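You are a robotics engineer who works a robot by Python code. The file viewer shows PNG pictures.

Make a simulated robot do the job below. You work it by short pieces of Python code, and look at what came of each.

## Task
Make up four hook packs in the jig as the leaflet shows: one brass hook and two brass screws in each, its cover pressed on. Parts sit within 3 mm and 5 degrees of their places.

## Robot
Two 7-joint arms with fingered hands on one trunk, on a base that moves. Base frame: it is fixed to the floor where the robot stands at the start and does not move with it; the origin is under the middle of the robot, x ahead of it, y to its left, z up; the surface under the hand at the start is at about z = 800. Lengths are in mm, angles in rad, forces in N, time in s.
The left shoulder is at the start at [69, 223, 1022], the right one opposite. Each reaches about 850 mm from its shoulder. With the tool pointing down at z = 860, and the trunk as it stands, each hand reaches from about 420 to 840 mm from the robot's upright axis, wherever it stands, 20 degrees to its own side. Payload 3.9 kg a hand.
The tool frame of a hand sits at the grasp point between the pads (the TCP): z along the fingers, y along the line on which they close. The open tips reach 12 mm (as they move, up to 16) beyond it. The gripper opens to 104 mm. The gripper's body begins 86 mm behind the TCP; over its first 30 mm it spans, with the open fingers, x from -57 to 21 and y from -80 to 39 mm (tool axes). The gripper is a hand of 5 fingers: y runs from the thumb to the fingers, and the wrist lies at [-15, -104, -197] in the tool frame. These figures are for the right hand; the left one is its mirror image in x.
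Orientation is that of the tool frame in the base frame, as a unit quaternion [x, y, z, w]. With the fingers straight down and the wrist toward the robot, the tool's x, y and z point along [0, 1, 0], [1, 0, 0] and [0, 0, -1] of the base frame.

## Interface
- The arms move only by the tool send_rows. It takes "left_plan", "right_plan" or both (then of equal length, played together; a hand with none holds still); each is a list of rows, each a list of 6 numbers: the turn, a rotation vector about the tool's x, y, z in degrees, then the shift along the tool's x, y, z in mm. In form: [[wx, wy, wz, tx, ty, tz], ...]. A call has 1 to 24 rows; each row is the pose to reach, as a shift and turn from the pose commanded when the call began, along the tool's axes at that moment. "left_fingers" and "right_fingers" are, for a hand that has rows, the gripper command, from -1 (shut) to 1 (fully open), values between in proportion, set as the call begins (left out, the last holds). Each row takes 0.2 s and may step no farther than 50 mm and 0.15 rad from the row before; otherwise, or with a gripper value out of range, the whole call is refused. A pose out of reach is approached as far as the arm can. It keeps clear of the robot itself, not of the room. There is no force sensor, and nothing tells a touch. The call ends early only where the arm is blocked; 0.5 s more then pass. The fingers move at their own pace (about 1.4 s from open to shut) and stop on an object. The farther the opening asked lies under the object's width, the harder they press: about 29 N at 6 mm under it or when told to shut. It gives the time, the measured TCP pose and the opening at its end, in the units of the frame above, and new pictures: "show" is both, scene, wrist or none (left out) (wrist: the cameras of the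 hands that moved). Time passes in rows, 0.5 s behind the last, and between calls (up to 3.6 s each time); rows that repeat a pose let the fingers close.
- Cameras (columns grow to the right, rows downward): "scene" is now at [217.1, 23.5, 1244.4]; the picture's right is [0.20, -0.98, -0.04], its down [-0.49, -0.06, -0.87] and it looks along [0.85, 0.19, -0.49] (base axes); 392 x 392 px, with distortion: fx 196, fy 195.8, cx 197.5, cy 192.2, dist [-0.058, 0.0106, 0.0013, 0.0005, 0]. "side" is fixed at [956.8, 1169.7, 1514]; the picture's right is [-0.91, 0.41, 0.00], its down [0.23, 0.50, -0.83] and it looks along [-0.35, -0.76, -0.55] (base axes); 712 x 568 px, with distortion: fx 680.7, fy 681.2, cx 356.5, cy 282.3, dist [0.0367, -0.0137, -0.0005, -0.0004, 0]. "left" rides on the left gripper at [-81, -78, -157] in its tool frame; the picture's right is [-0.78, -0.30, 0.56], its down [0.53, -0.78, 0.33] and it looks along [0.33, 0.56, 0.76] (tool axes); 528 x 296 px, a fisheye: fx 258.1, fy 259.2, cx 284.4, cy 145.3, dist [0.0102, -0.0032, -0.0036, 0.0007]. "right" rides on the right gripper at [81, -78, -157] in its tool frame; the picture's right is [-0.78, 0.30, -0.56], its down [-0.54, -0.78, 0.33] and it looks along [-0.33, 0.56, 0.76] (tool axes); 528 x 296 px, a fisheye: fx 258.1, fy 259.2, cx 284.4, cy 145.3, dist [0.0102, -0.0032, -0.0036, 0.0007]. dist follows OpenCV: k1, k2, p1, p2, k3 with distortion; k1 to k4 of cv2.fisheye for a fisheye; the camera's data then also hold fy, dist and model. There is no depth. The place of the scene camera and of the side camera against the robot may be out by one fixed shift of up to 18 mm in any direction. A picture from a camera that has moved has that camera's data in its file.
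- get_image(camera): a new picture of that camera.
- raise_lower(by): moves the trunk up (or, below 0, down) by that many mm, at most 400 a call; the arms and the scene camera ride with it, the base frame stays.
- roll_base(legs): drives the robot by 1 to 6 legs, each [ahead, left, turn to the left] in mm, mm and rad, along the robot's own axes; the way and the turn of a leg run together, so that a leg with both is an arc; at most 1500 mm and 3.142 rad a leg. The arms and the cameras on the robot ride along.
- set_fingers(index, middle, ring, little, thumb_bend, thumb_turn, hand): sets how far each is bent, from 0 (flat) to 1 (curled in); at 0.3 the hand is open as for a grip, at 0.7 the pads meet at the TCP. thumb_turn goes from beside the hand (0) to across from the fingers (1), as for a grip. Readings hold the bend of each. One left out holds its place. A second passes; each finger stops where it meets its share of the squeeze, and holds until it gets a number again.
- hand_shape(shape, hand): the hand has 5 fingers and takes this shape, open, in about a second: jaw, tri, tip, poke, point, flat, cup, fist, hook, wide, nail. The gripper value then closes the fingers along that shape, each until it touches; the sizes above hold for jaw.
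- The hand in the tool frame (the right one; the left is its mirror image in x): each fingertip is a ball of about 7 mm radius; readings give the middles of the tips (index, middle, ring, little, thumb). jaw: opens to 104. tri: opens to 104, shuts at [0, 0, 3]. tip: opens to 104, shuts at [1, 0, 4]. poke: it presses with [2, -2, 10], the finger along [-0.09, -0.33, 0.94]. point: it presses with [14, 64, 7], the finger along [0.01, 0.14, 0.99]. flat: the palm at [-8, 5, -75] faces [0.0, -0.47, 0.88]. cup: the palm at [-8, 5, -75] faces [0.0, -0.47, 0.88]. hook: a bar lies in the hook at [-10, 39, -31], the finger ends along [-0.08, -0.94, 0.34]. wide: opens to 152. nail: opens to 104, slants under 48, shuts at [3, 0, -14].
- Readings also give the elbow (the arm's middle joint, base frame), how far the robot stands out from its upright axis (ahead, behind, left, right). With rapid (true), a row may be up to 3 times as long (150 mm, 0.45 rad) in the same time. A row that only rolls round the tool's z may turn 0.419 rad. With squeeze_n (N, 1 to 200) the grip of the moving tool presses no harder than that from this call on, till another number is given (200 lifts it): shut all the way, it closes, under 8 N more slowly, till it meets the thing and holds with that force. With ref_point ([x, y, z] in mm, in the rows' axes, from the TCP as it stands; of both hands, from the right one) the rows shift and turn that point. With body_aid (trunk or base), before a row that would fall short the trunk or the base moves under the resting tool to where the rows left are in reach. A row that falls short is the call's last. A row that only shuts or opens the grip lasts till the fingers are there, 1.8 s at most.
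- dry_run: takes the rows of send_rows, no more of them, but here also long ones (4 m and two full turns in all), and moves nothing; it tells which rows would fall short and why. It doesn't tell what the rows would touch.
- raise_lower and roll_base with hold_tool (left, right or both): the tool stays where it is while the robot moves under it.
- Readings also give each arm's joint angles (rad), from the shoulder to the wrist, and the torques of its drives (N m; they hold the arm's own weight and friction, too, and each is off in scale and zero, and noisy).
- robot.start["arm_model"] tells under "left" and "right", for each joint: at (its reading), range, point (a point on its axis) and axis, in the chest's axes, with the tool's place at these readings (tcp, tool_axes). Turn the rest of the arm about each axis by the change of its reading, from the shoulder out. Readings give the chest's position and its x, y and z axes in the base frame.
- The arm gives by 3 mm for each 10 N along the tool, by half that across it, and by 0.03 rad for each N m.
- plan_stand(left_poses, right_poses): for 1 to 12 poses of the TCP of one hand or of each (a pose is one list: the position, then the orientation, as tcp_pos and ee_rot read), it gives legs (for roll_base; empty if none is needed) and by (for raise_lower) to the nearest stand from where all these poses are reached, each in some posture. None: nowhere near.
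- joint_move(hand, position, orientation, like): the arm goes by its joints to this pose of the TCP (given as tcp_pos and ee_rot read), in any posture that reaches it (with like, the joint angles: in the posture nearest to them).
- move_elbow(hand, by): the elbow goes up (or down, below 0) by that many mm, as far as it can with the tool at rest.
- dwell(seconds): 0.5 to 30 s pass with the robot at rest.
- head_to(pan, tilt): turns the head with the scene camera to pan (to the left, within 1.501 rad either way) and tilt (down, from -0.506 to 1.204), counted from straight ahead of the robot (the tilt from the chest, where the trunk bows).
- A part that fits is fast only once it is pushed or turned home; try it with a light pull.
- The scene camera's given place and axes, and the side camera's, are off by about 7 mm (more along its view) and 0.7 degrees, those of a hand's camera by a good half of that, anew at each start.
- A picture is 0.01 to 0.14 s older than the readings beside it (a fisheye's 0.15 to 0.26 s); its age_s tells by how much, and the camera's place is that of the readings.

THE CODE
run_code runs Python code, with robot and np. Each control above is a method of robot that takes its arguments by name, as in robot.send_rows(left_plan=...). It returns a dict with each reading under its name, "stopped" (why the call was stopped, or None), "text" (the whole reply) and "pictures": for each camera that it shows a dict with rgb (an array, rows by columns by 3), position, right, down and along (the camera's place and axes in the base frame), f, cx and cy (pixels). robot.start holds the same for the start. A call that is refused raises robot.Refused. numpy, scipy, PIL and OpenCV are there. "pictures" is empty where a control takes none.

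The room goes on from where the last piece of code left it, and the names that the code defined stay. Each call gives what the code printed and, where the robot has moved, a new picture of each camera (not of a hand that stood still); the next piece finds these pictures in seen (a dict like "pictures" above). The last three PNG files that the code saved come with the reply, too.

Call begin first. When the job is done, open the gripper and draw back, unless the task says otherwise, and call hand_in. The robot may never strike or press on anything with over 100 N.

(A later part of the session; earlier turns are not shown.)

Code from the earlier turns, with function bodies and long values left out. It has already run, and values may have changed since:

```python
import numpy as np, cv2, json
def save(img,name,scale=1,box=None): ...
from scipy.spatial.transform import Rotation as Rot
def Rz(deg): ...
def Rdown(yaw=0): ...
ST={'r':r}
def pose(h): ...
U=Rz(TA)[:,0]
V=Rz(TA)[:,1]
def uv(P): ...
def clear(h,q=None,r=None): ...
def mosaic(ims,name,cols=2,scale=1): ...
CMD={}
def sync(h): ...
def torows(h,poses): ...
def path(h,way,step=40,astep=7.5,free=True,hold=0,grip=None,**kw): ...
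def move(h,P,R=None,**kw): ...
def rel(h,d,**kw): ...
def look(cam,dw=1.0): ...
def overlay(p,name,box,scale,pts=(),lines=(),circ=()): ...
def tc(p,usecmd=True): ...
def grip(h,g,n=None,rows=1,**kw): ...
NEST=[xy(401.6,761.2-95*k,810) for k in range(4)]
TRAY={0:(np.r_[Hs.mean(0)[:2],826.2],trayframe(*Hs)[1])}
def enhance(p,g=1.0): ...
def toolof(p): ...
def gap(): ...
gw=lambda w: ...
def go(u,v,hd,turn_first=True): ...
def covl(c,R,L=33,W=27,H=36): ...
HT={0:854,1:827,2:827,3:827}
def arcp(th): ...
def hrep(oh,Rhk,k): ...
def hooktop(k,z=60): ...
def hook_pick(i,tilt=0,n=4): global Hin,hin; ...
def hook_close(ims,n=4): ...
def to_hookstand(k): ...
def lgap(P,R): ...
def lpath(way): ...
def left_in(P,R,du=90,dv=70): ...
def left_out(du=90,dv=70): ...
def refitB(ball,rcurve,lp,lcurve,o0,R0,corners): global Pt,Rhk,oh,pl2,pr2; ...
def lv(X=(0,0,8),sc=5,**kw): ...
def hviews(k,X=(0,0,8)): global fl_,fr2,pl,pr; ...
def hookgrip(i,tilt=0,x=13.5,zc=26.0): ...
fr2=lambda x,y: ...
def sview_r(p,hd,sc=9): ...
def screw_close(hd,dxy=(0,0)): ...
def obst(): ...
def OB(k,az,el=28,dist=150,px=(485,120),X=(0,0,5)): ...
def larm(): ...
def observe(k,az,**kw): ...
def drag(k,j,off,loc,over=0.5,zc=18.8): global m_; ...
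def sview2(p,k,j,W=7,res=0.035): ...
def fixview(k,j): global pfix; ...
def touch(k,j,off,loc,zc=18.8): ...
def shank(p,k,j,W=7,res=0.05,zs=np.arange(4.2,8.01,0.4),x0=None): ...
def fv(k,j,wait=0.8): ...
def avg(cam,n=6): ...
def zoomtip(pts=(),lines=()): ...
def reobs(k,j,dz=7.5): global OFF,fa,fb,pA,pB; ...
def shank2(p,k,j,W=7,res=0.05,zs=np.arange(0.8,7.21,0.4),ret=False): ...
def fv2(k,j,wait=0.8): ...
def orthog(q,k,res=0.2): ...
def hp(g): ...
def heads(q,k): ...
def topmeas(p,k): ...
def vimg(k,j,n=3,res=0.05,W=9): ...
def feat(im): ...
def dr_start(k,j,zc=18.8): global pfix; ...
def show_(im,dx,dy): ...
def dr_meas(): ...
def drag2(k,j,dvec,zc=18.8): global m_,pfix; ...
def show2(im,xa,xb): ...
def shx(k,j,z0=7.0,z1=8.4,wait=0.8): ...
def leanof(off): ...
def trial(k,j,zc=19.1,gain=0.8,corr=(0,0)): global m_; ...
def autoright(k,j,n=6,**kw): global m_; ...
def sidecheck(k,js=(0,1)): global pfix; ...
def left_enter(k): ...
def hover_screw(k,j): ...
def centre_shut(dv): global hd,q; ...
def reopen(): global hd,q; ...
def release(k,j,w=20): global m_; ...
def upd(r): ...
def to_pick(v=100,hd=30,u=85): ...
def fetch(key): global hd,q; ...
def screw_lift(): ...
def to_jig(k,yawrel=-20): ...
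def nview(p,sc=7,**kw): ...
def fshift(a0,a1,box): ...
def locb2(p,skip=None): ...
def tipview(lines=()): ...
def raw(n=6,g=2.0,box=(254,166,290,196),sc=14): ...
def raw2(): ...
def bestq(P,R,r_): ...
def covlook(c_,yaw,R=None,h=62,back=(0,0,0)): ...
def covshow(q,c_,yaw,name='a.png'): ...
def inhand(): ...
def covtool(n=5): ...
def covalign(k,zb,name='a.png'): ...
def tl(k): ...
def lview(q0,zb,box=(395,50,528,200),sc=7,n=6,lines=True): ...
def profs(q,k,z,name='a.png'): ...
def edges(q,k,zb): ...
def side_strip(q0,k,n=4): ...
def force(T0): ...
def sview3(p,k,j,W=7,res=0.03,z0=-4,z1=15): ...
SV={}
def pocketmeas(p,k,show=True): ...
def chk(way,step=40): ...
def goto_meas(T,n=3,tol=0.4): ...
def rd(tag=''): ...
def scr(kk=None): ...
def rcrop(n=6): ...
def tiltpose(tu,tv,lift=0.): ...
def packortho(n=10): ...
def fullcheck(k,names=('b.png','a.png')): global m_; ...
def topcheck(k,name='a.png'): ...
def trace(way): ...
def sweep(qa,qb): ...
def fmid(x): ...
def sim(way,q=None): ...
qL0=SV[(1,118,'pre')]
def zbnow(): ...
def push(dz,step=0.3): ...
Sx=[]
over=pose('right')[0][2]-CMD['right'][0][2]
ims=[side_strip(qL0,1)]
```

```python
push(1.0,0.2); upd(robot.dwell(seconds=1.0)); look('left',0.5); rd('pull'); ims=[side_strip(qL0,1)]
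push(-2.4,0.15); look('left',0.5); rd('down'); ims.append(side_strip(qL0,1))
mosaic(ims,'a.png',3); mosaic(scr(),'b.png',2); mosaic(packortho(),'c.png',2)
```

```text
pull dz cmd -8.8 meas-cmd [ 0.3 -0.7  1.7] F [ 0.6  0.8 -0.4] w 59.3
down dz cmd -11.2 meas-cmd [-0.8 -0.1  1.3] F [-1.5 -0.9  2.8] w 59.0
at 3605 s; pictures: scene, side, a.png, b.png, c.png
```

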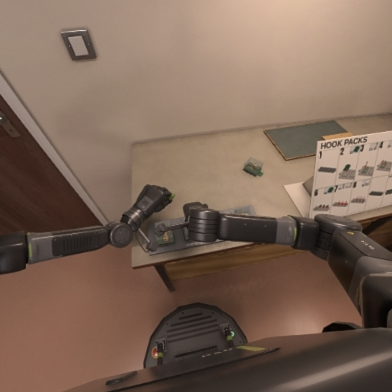

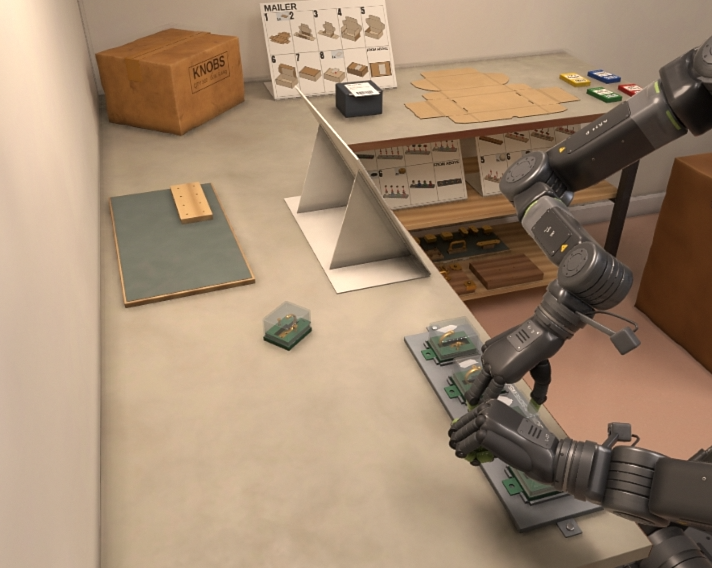

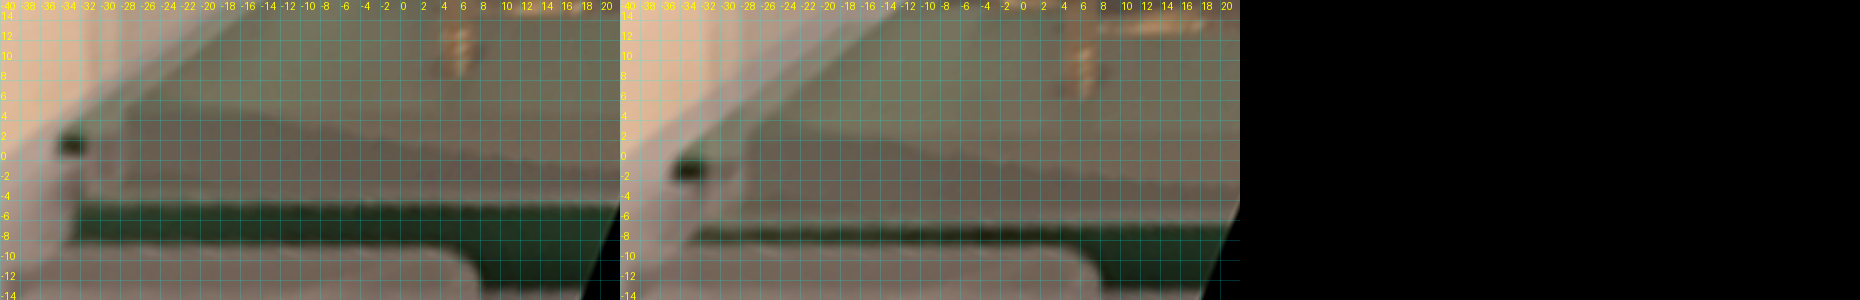

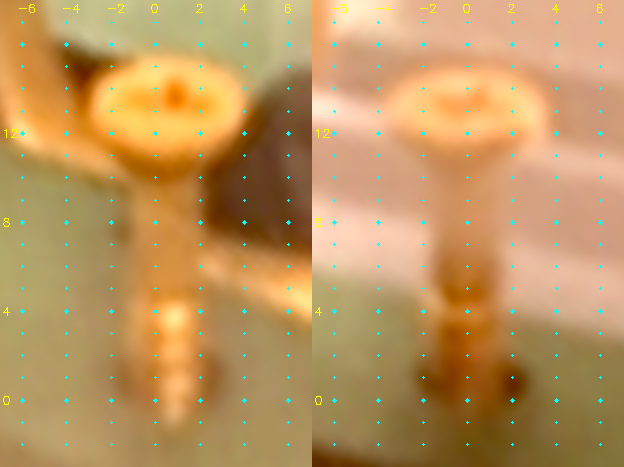

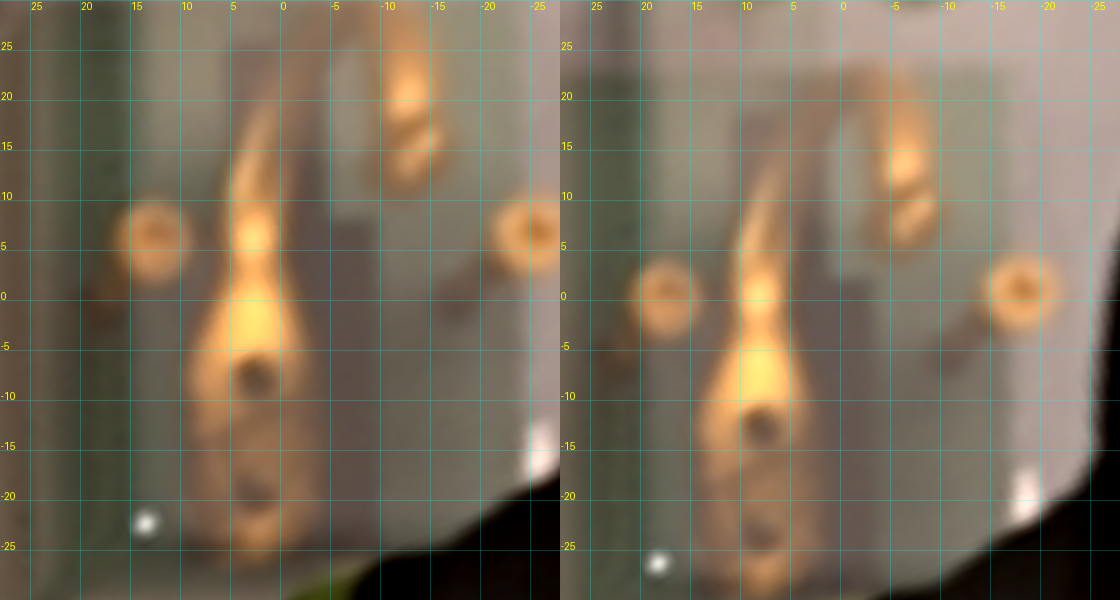

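```python
push(-0.6,0.1); look('left',0.5); rd('seat'); ims=[side_strip(qL0,1)]
for n_ in (15,10,7,4,2,1): upd(robot.send_rows(right_plan=[[0.]*6]*3,squeeze_n=n_))
ims.append(side_strip(qL0,1))
grip('right',gw(84),rows=6); ims.append(side_strip(qL0,1))
rel('right',[0,0,42],step=5); HT[1]=855
mosaic(ims,'c.png',3)
look('left',0.5); SV[(1,118)]=tc(avg('left',10))
observe(1,74); SV[(1,74)]=tc(avg('left',10))
mosaic([sview3(SV[(1,az)],1,j_,z1=16,z0=-4) for j_ in (0,1) for az in (118,74)],'b.png',4)
left_out(); print(pose('left')[0],ST['r']['left_joint angles']); assert pose('left')[0][2]>980
q,pT1=topcheck(1)
```

```text
seat dz cmd -11.8 meas-cmd [-1.3  0.6  0.9] F [-0.7  0.4 -1. ] w 58.4
obs 74 gap 32 arm 65 tclear 151
path gap 44 lclear 40 table 57
FELL SHORT [-12.08  -5.81 -17.52]
t: 3624.0
left_tcp_pos: [689.5, 613.1, 981.6]
left_ee_rot: [0.909, -0.072, 0.06, 0.406]
left_gripper_width: 0.0
left_shape: fist
left_bend: [1.0, 1.0, 1.0, 1.0, 0.86, 0.85]
left_fingertips: [[-5.9, -5.3, -58.0], [9.4, -6.8, -57.5], [23.6, -8.9, -61.9], [37.3, -9.9, -67.0], [-19.9, 18.2, -20.0]]
left_joint angles: [1.311, 0.023, -2.115, 0.229, 0.487, 1.316, 1.03]
left_joint torques: [20.04, -1.5, 2
gap 128 tclear 282 lclear 173
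[689.5 613.1 981.6] [1.311, 0.023, -2.115, 0.229, 0.487, 1.316, 1.03]
pocket far 6.99 near -27.16 left 9.92 right -11.94 heads [[0.5, 0.92, 7.88], [0.8, 0.72, 7.34]] cam uv [  1.    0.9 220.9]
at 3627 s; pictures: scene, right, left, side, c.png, b.png, a.png
```

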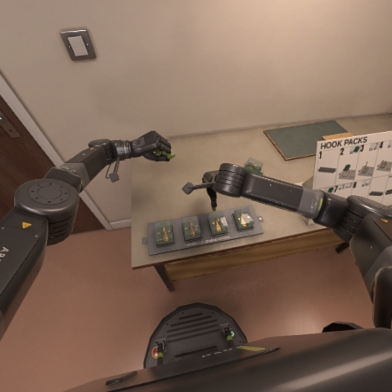

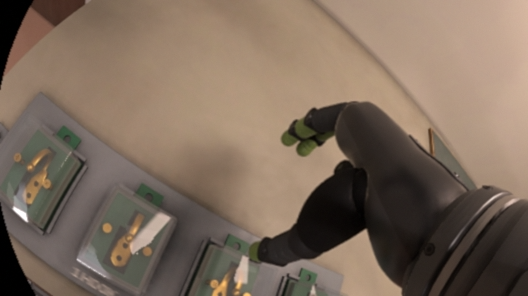

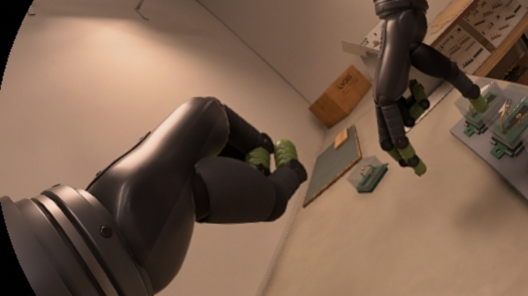

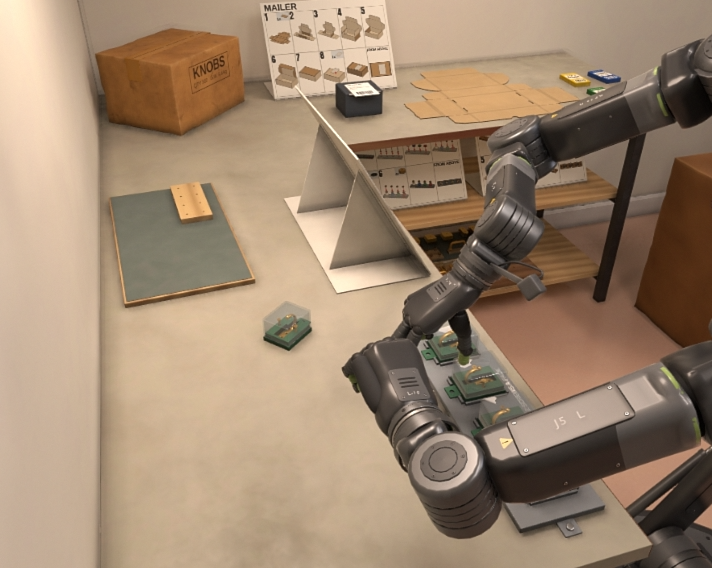

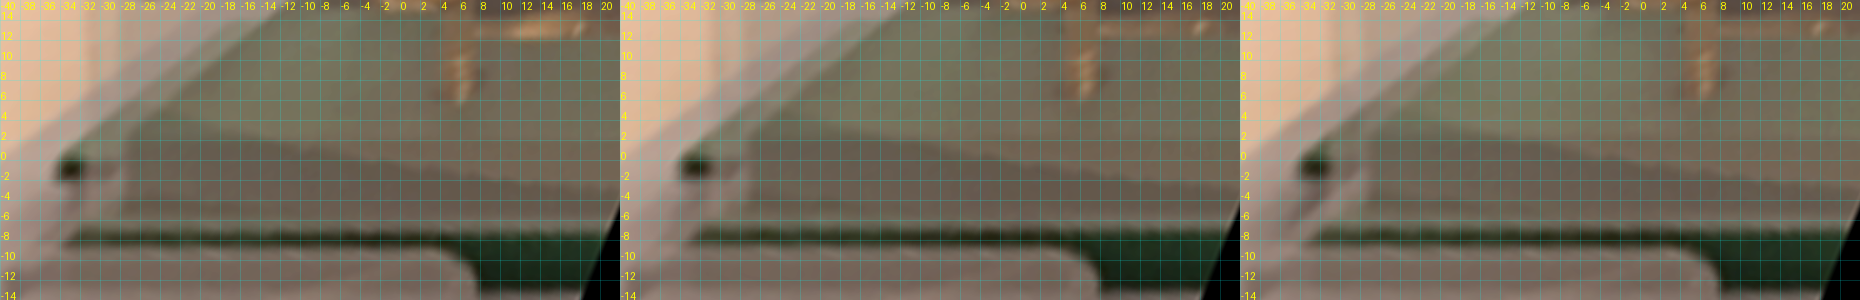

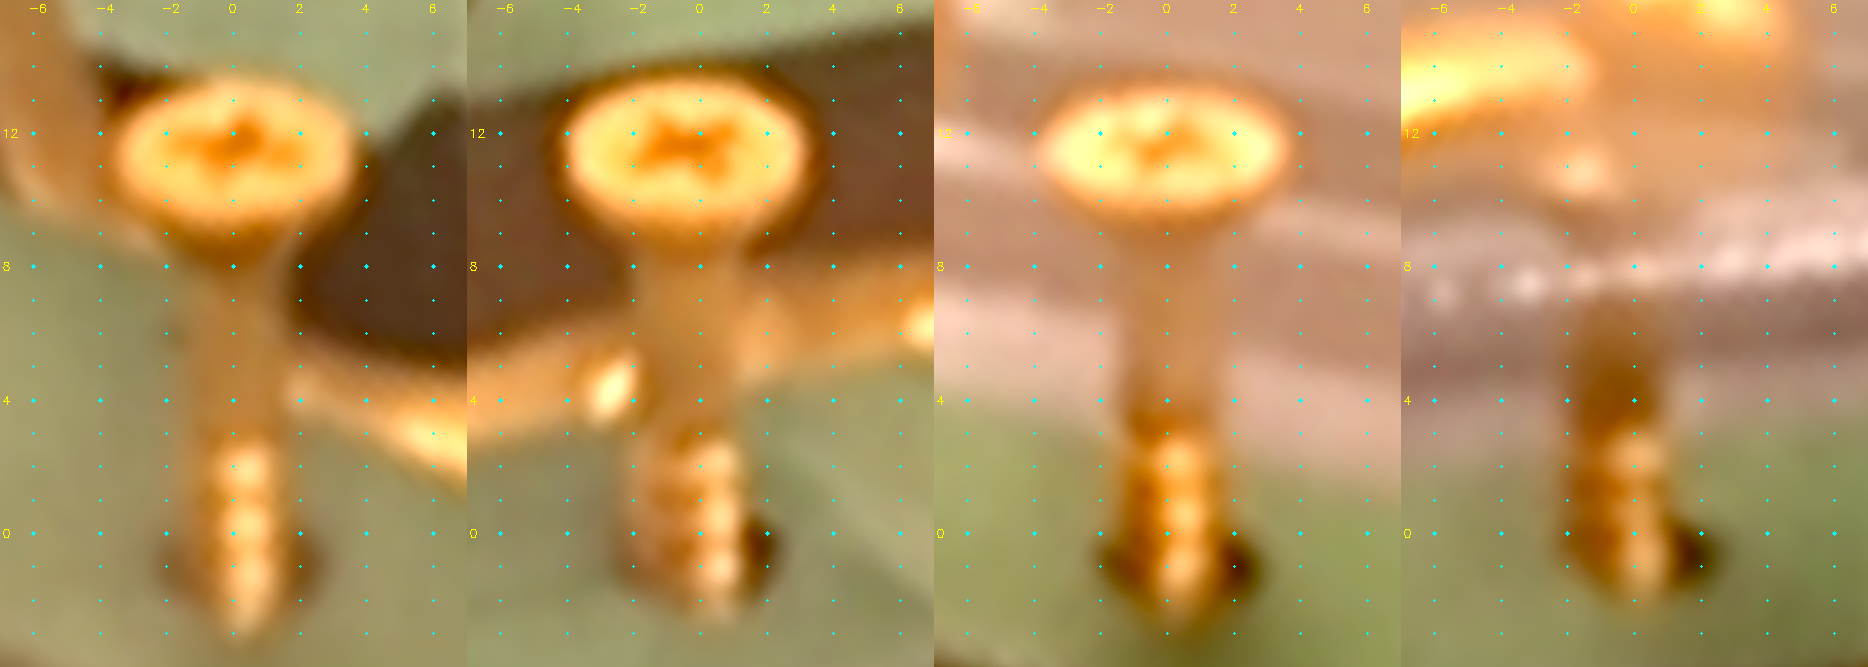

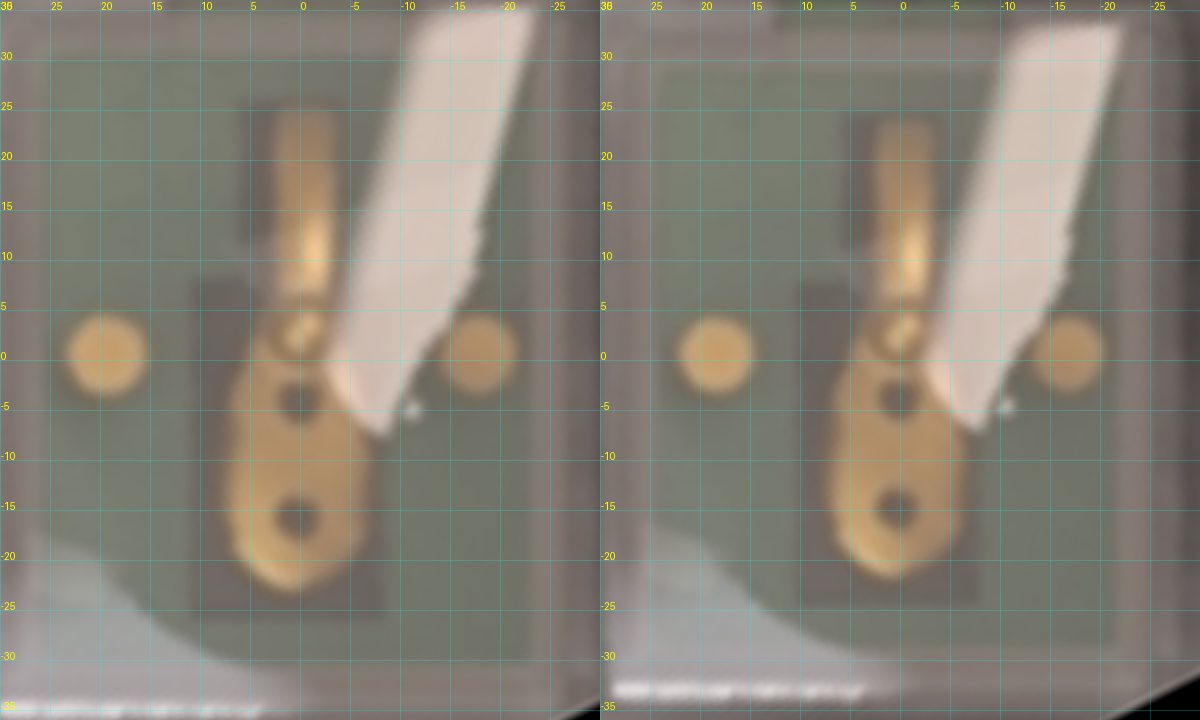

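```python
P,R=CMD['right']; move('right',P-V*20+[0,0,70],R,step=20)
sync('left'); P118,R118=OB(1,118); path('left',[(P118+V*120+U*20+[0,0,200],R118)],step=20,astep=5); print(pose('left')[0],ST['r']['left_joint angles'])
go(0,uv(NEST[0])[1]+60,0); k=0; c_,yaw=TRAY[0]
print(clear('right'),ST['r']['right_elbow'],gap())
q,pT0=topcheck(0)
```

```text
[ 640.1  779.5 1074.6] [0.918, 0.983, -1.084, 1.902, 0.75, -0.131, 0.265]
[284. 284. 387.] [267.7, 358.0, 1096.2] 184.6427940904703
pocket far 5.90 near -28.05 left 9.52 right -11.10 heads [[0.29, 1.45, 7.64], [0.51, 1.31, 7.06]] cam uv [  1.7   0.4 222.4]
at 3636 s; pictures: scene, right, left, side, a.png
```

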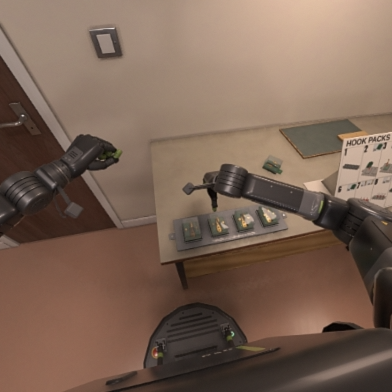

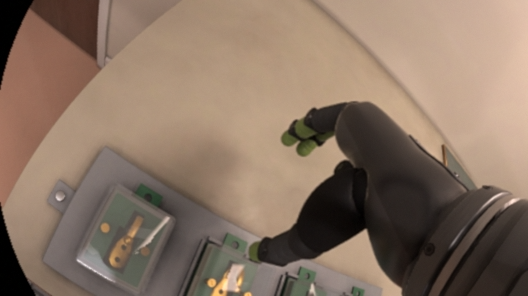

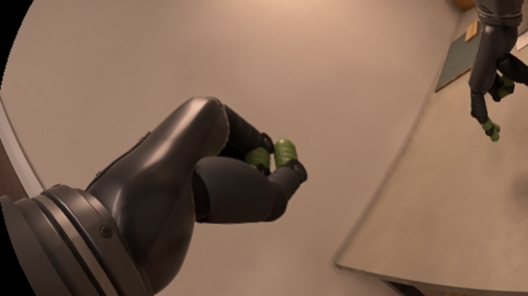

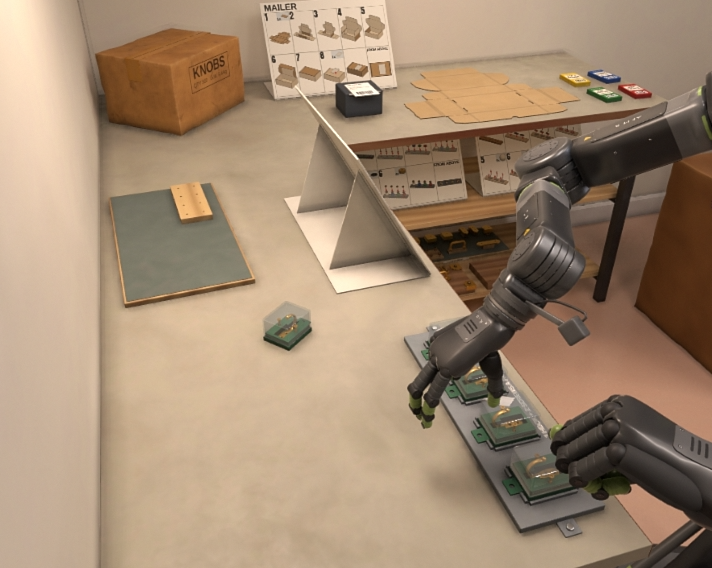

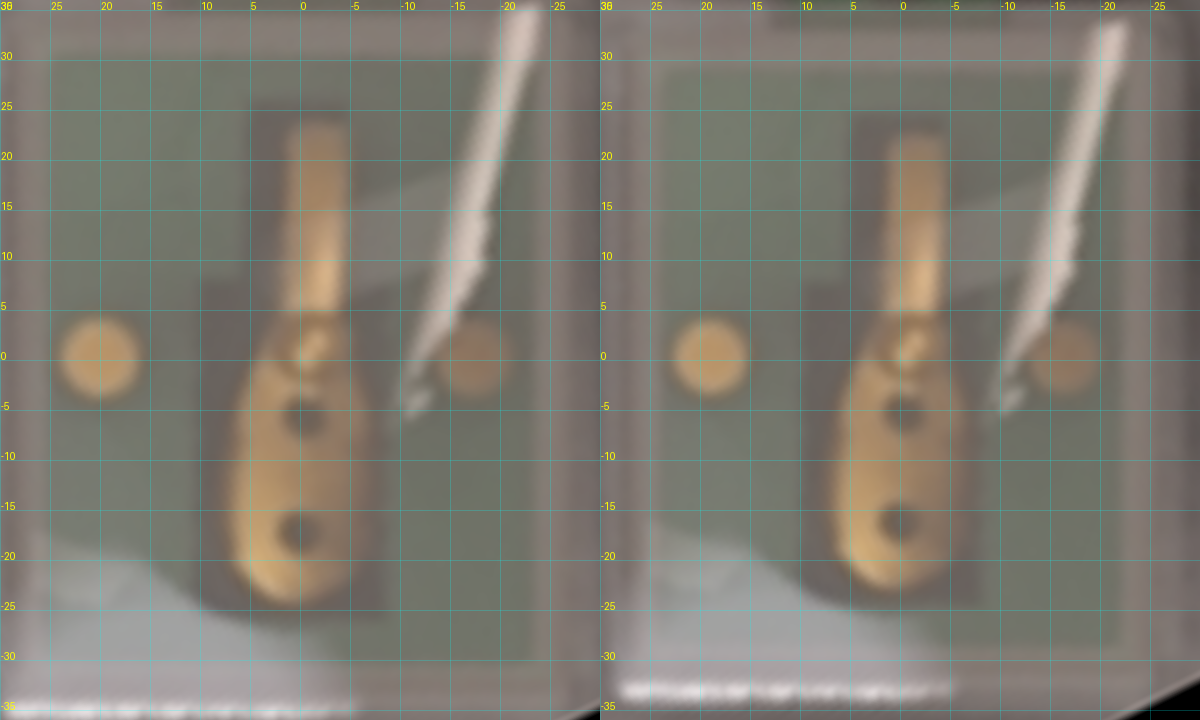

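```python
offT=(pT0['position']-q['position'])+Rz(yaw)@[0,0.9,0]; print('offT',offT)
for n_ in (1,2,4,8):
    grip('right',gw(90),n=8,rows=2); t0=ST['r']['t']; w0=ST['r']['right_gripper_width']
    r_=upd(robot.send_rows(right_plan=[[0,0,0,0,0,-0.5],[0,0,0,0,0,0]],right_fingers=gw(20),squeeze_n=n_)); t1,w1=r_['t'],r_['right_gripper_width']
    r_=upd(robot.dwell(seconds=0.5)); print(n_,round(t0,1),w0,round(t1,1),w1,round(r_['t'],1),r_['right_gripper_width'])
grip('right',gw(80),n=8,rows=2)
```

```text
offT [-2.05  0.36  0.  ]
1 3636.6 91.4 3638.9 20.8 3639.4 20.9
2 3640.8 90.6 3643.0 20.7 3643.5 20.7
4 3644.9 90.7 3647.0 18.3 3647.5 18.3
8 3648.9 92.7 3651.4 20.8 3651.9 20.9
at 3653 s; pictures: scene, right, side
```

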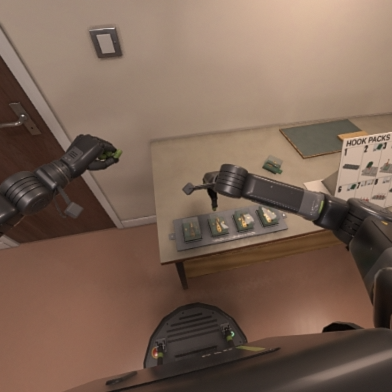

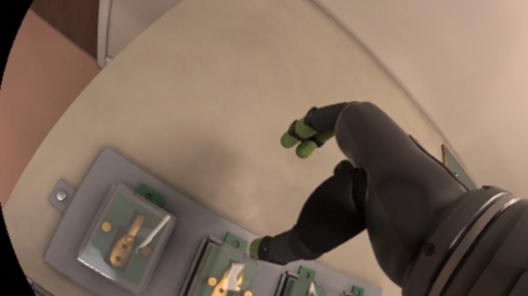

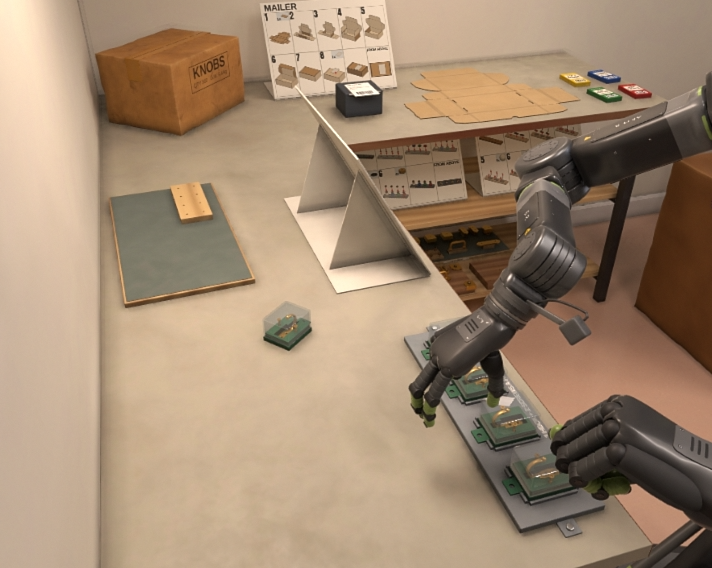

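```python
Rg=Rdown(yaw); cTop=c_+offT+[0,0,27.8]; T=cTop+[0,0,-10.5]+Rg@[0.6,-0.6,0]
path('right',[(T+[0,0,45],Rg)],step=15); goto_meas(T+[0,0,45],1)
left_enter(0); observe(0,118)
qL0=tc(avg('left',8)); SV[(0,118,'pre')]=qL0; S0=scr()
rel('right',[0,0,-45],step=5)
for it in range(4):
    upd(robot.dwell(seconds=0.5)); e=pose('right')[0]-T; print('err',e)
    if np.abs(e).max()<0.9 or it==3: break
    rel('right',-e*0.5)
qr=tc(avg('right',6)); Pm,Rm=toolof(qr); cin=Rm.T@(cTop-Pm); Rin=Rm.T@Rz(yaw); print(cin)
mosaic([overlay(enhance(qr),None,(215,120,340,255),6,lines=covl(cTop,Rz(yaw),32.5,26)),side_strip(qL0,0)],'a.png',2); mosaic(S0,'b.png',2); mosaic(packortho(),'c.png',2)
```

```text
err [-0.83 -0.66  0.9 ]
path gap 127 lclear 289 table 257
gap 172 tclear 431 lclear 328
left joints [1.374, 1.056, -1.614, 1.731, 0.867, 0.143, 0.354]
obs 118 gap 47 arm 150 tclear 162
err [-1.13  0.74  0.3 ]
err [-1.63 -0.06  0.  ]
err [ 0.37 -0.36  1.5 ]
err [0.57 1.74 0.9 ]
[ -1.02   0.01 -10.07]
at 3668 s; pictures: scene, right, left, side, a.png, b.png, c.png
```

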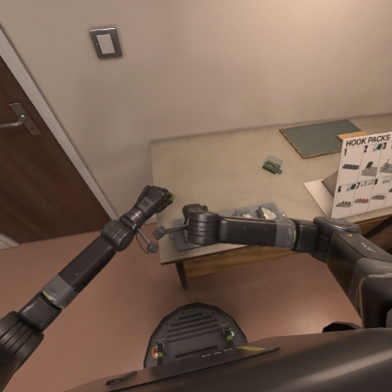

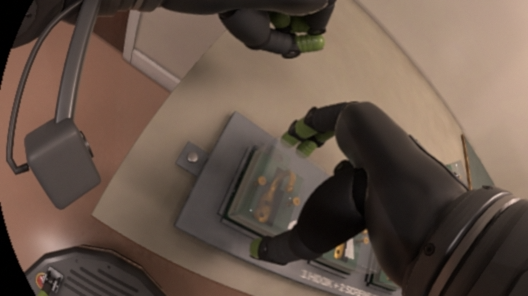

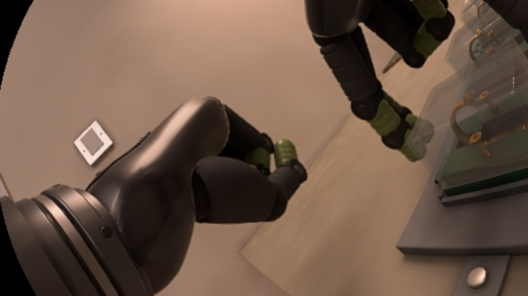

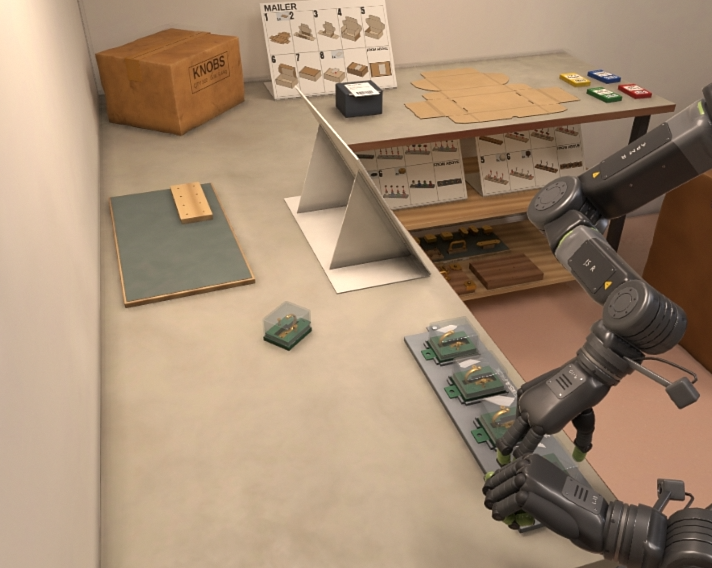

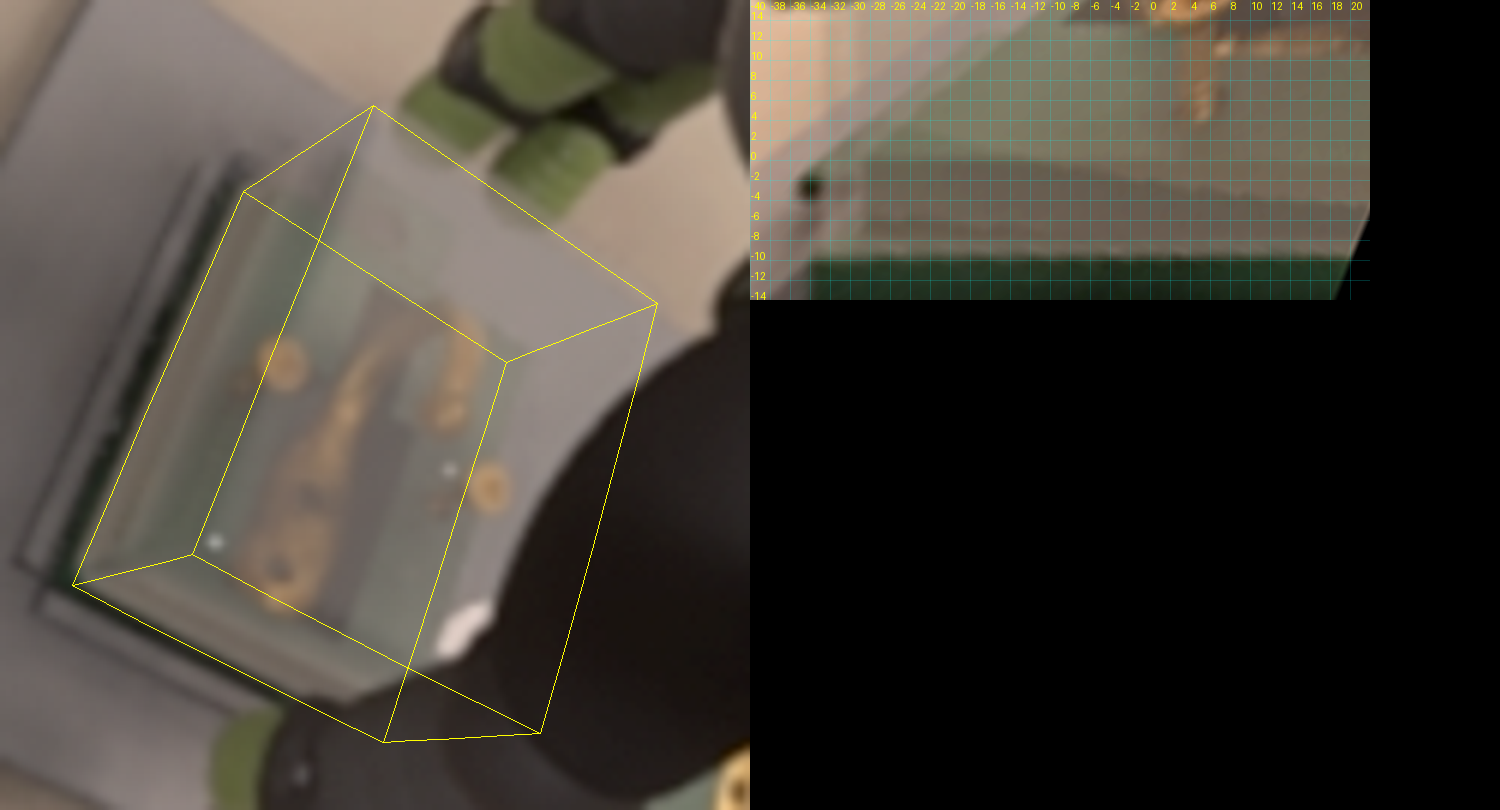

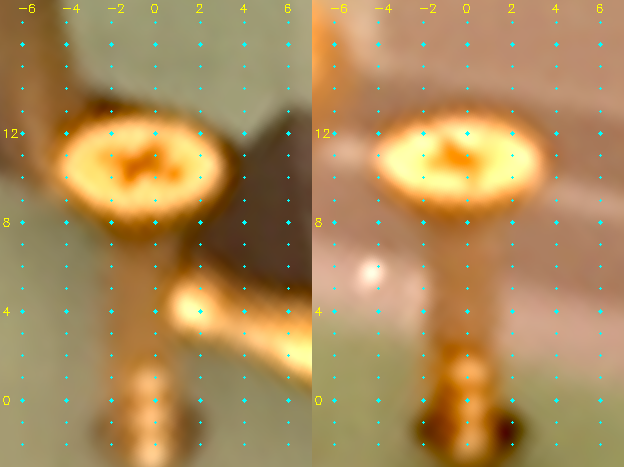

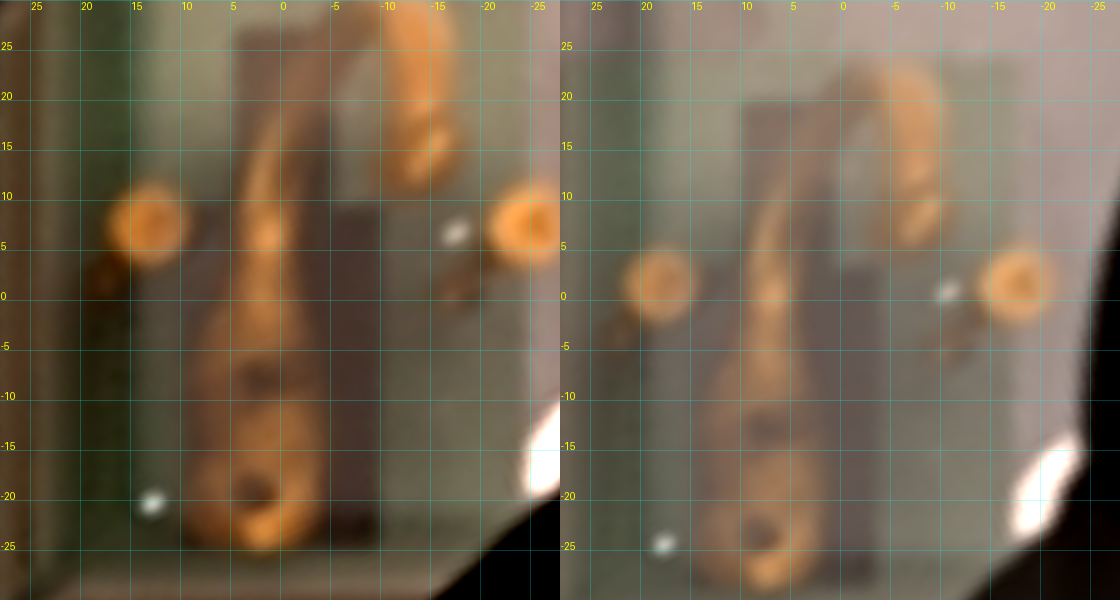

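```python
ims=[]
for w_ in (76,72.6,69.2,65.8,62.4,59,55.6):
    r_=grip('right',gw(w_),n=3,rows=3); print(w_,r_['right_gripper_width'],end=' | ')
for n_ in (5,8): upd(robot.send_rows(right_plan=[[0.]*6]*3,squeeze_n=n_))
print(ST['r']['right_gripper_width'])
look('left',0.5); ims.append(side_strip(qL0,0)); S1=scr(); P35=CMD['right'][0].copy(); T0=np.array(ST['r']['right_joint torques'])
for d in (1.2,1.0):
    push(d,0.2); look('left',0.5); rd('pull'); ims.append(side_strip(qL0,0))
mosaic(ims,'a.png',3); mosaic(S0+S1+scr(),'b.png',6)
```

```text
76 75.4 | 72.6 72.4 | 69.2 69.5 | 65.8 66.5 | 62.4 63.3 | 59 63.3 | 55.6 63.3 | 60.9
pull dz cmd 1.2 meas-cmd [0.1 1.3 0.4] F [ 3.1  1.  -1.8] w 61.0
pull dz cmd 2.2 meas-cmd [ 0.5  0.2 -0.3] F [ 1.4 -0.1  0.8] w 61.0
at 3681 s; pictures: scene, right, side, a.png, b.png
```

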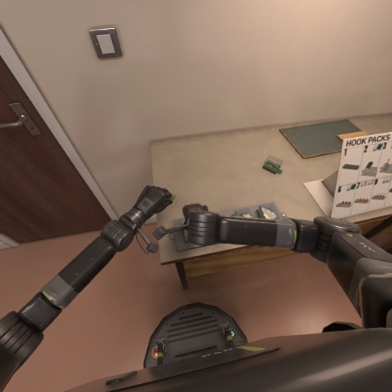

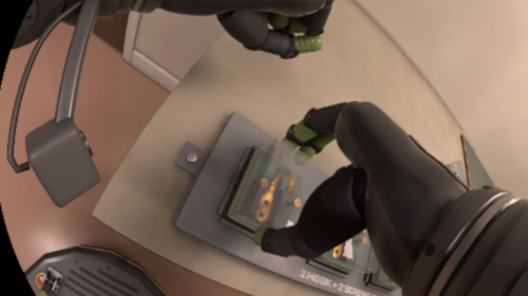

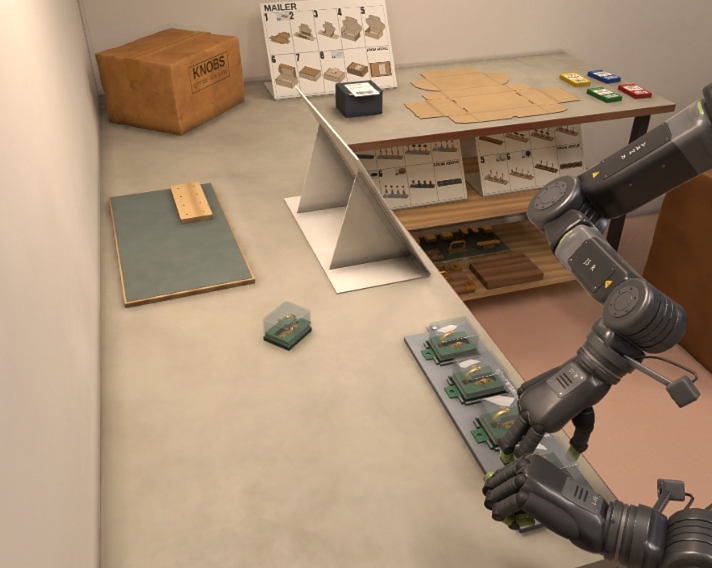

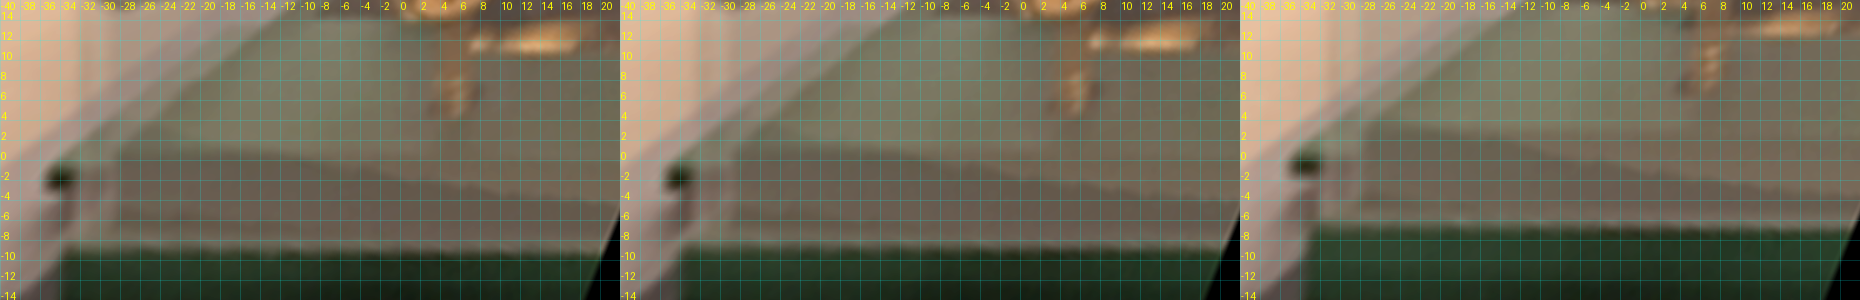

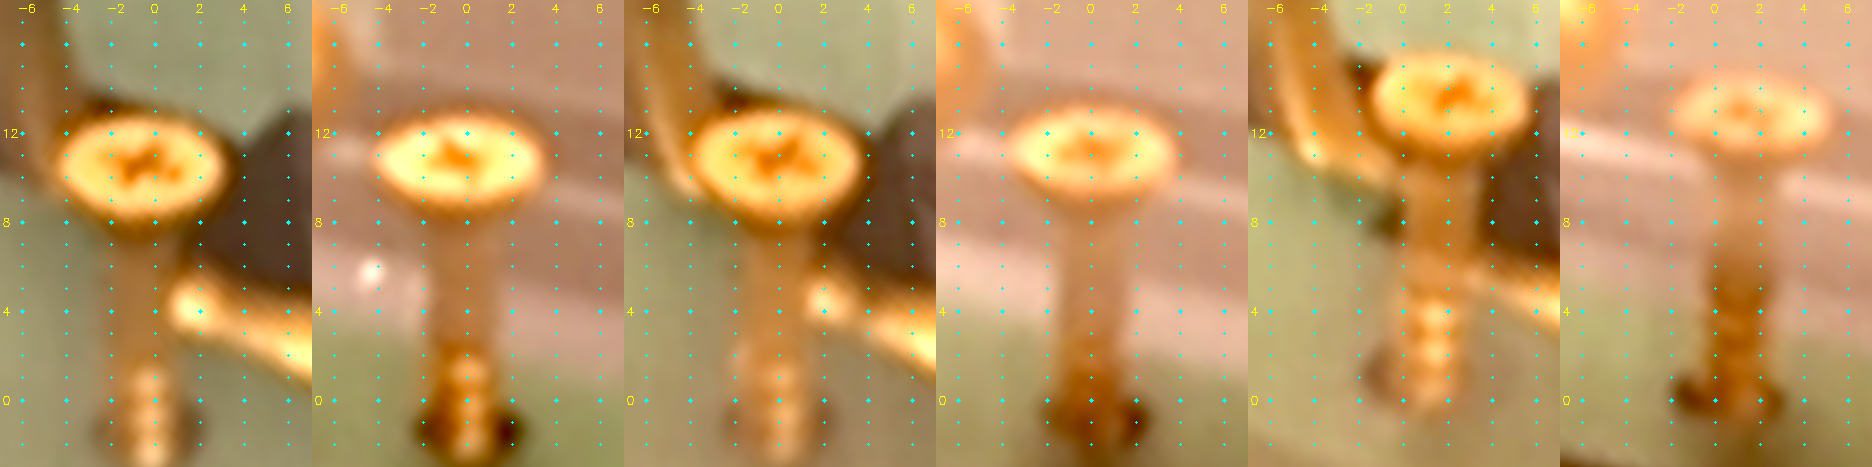

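```python
mosaic(packortho(12),'c.png',2); print(pose('right')[0]-Pm,np.degrees(Rot.from_matrix(pose('right')[1]@Rm.T).as_rotvec()))
```

```text
[ 0.7  -0.49  0.87] [-0.15 -0.1   0.06]
at 3681 s; pictures: c.png
```

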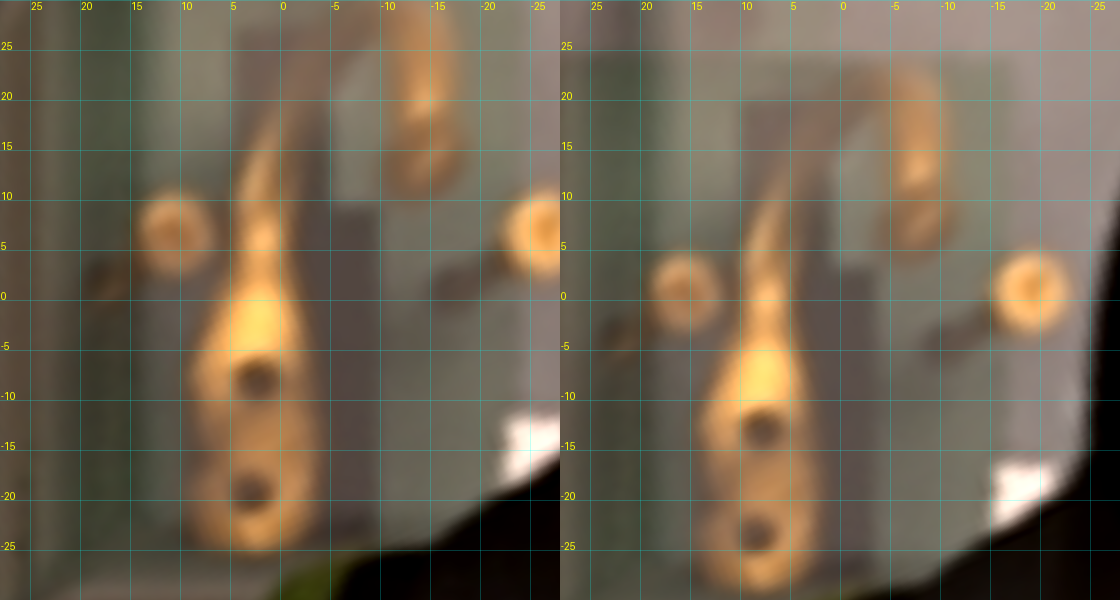

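```python
Pg0,Rg0=P35.copy(),CMD['right'][1].copy()
upd(robot.send_rows(right_plan=[[0.]*6]*2,squeeze_n=11))
path('right',[tiltpose(0.4,2.4,0.6),tiltpose(0.9,4.6,-0.2)],step=0.2,astep=0.2,free=False); upd(robot.dwell(seconds=1.0)); look('left',0.5)
print(np.degrees(Rz(yaw).T@Rot.from_matrix(pose('right')[1]@Rg0.T).as_rotvec()),pose('right')[0]-CMD['right'][0])
mosaic(packortho(12),'c.png',2); mosaic(scr(),'b.png',2); save(side_strip(qL0,0),'a.png')
```

```text
[-4.44  0.87 -0.19] [-0.55  0.77 -0.85]
at 3689 s; pictures: scene, right, side, c.png, b.png, a.png
```

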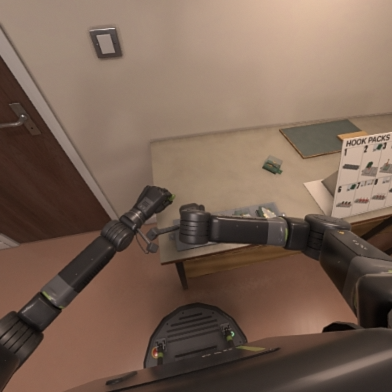

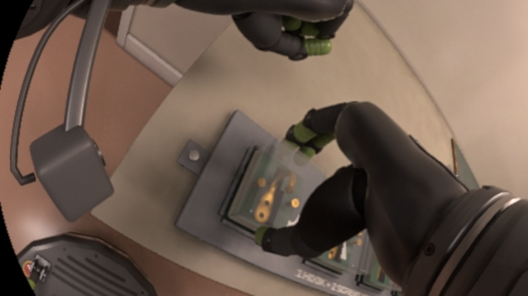

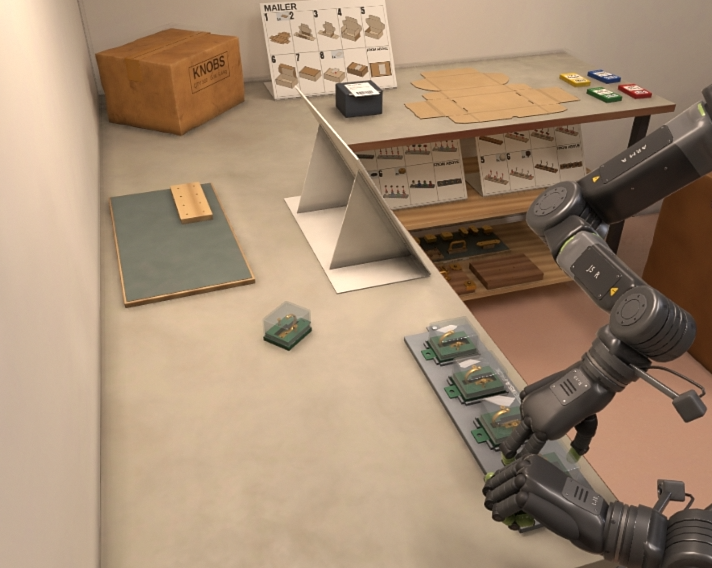

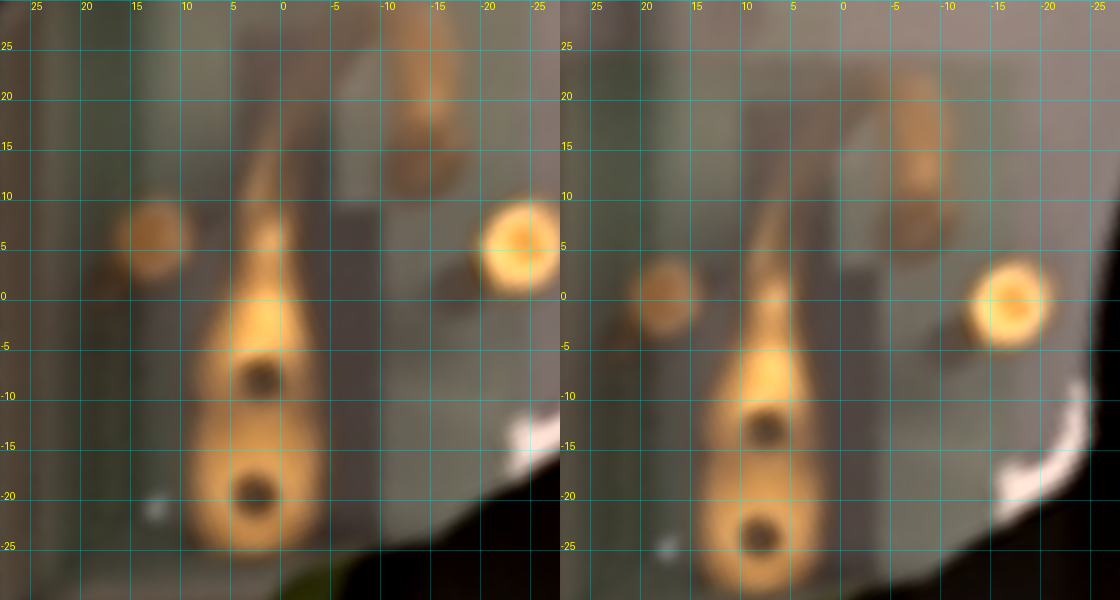

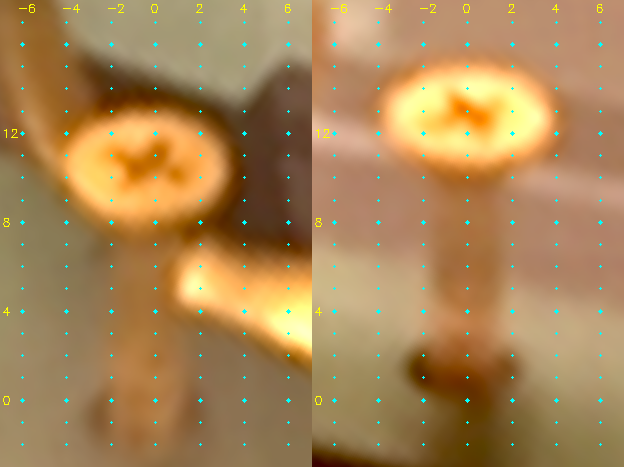

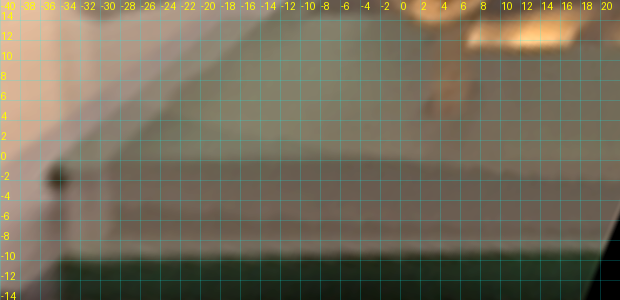

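```python
path('right',[tiltpose(2.5,3.0,-0.2),tiltpose(3.7,1.6,-0.2),tiltpose(4.6,0.8,-0.3)],step=0.2,astep=0.2,free=False); upd(robot.dwell(seconds=1.0)); look('left',0.5)
print(np.degrees(Rz(yaw).T@Rot.from_matrix(pose('right')[1]@Rg0.T).as_rotvec()),pose('right')[0]-CMD['right'][0])
mosaic(packortho(12),'c.png',2); mosaic(scr(),'b.png',2); save(side_strip(qL0,0),'a.png')
```

```text
[-0.68  4.59 -0.03] [-1.5   1.17  0.22]
at 3697 s; pictures: scene, right, side, c.png, b.png, a.png
```

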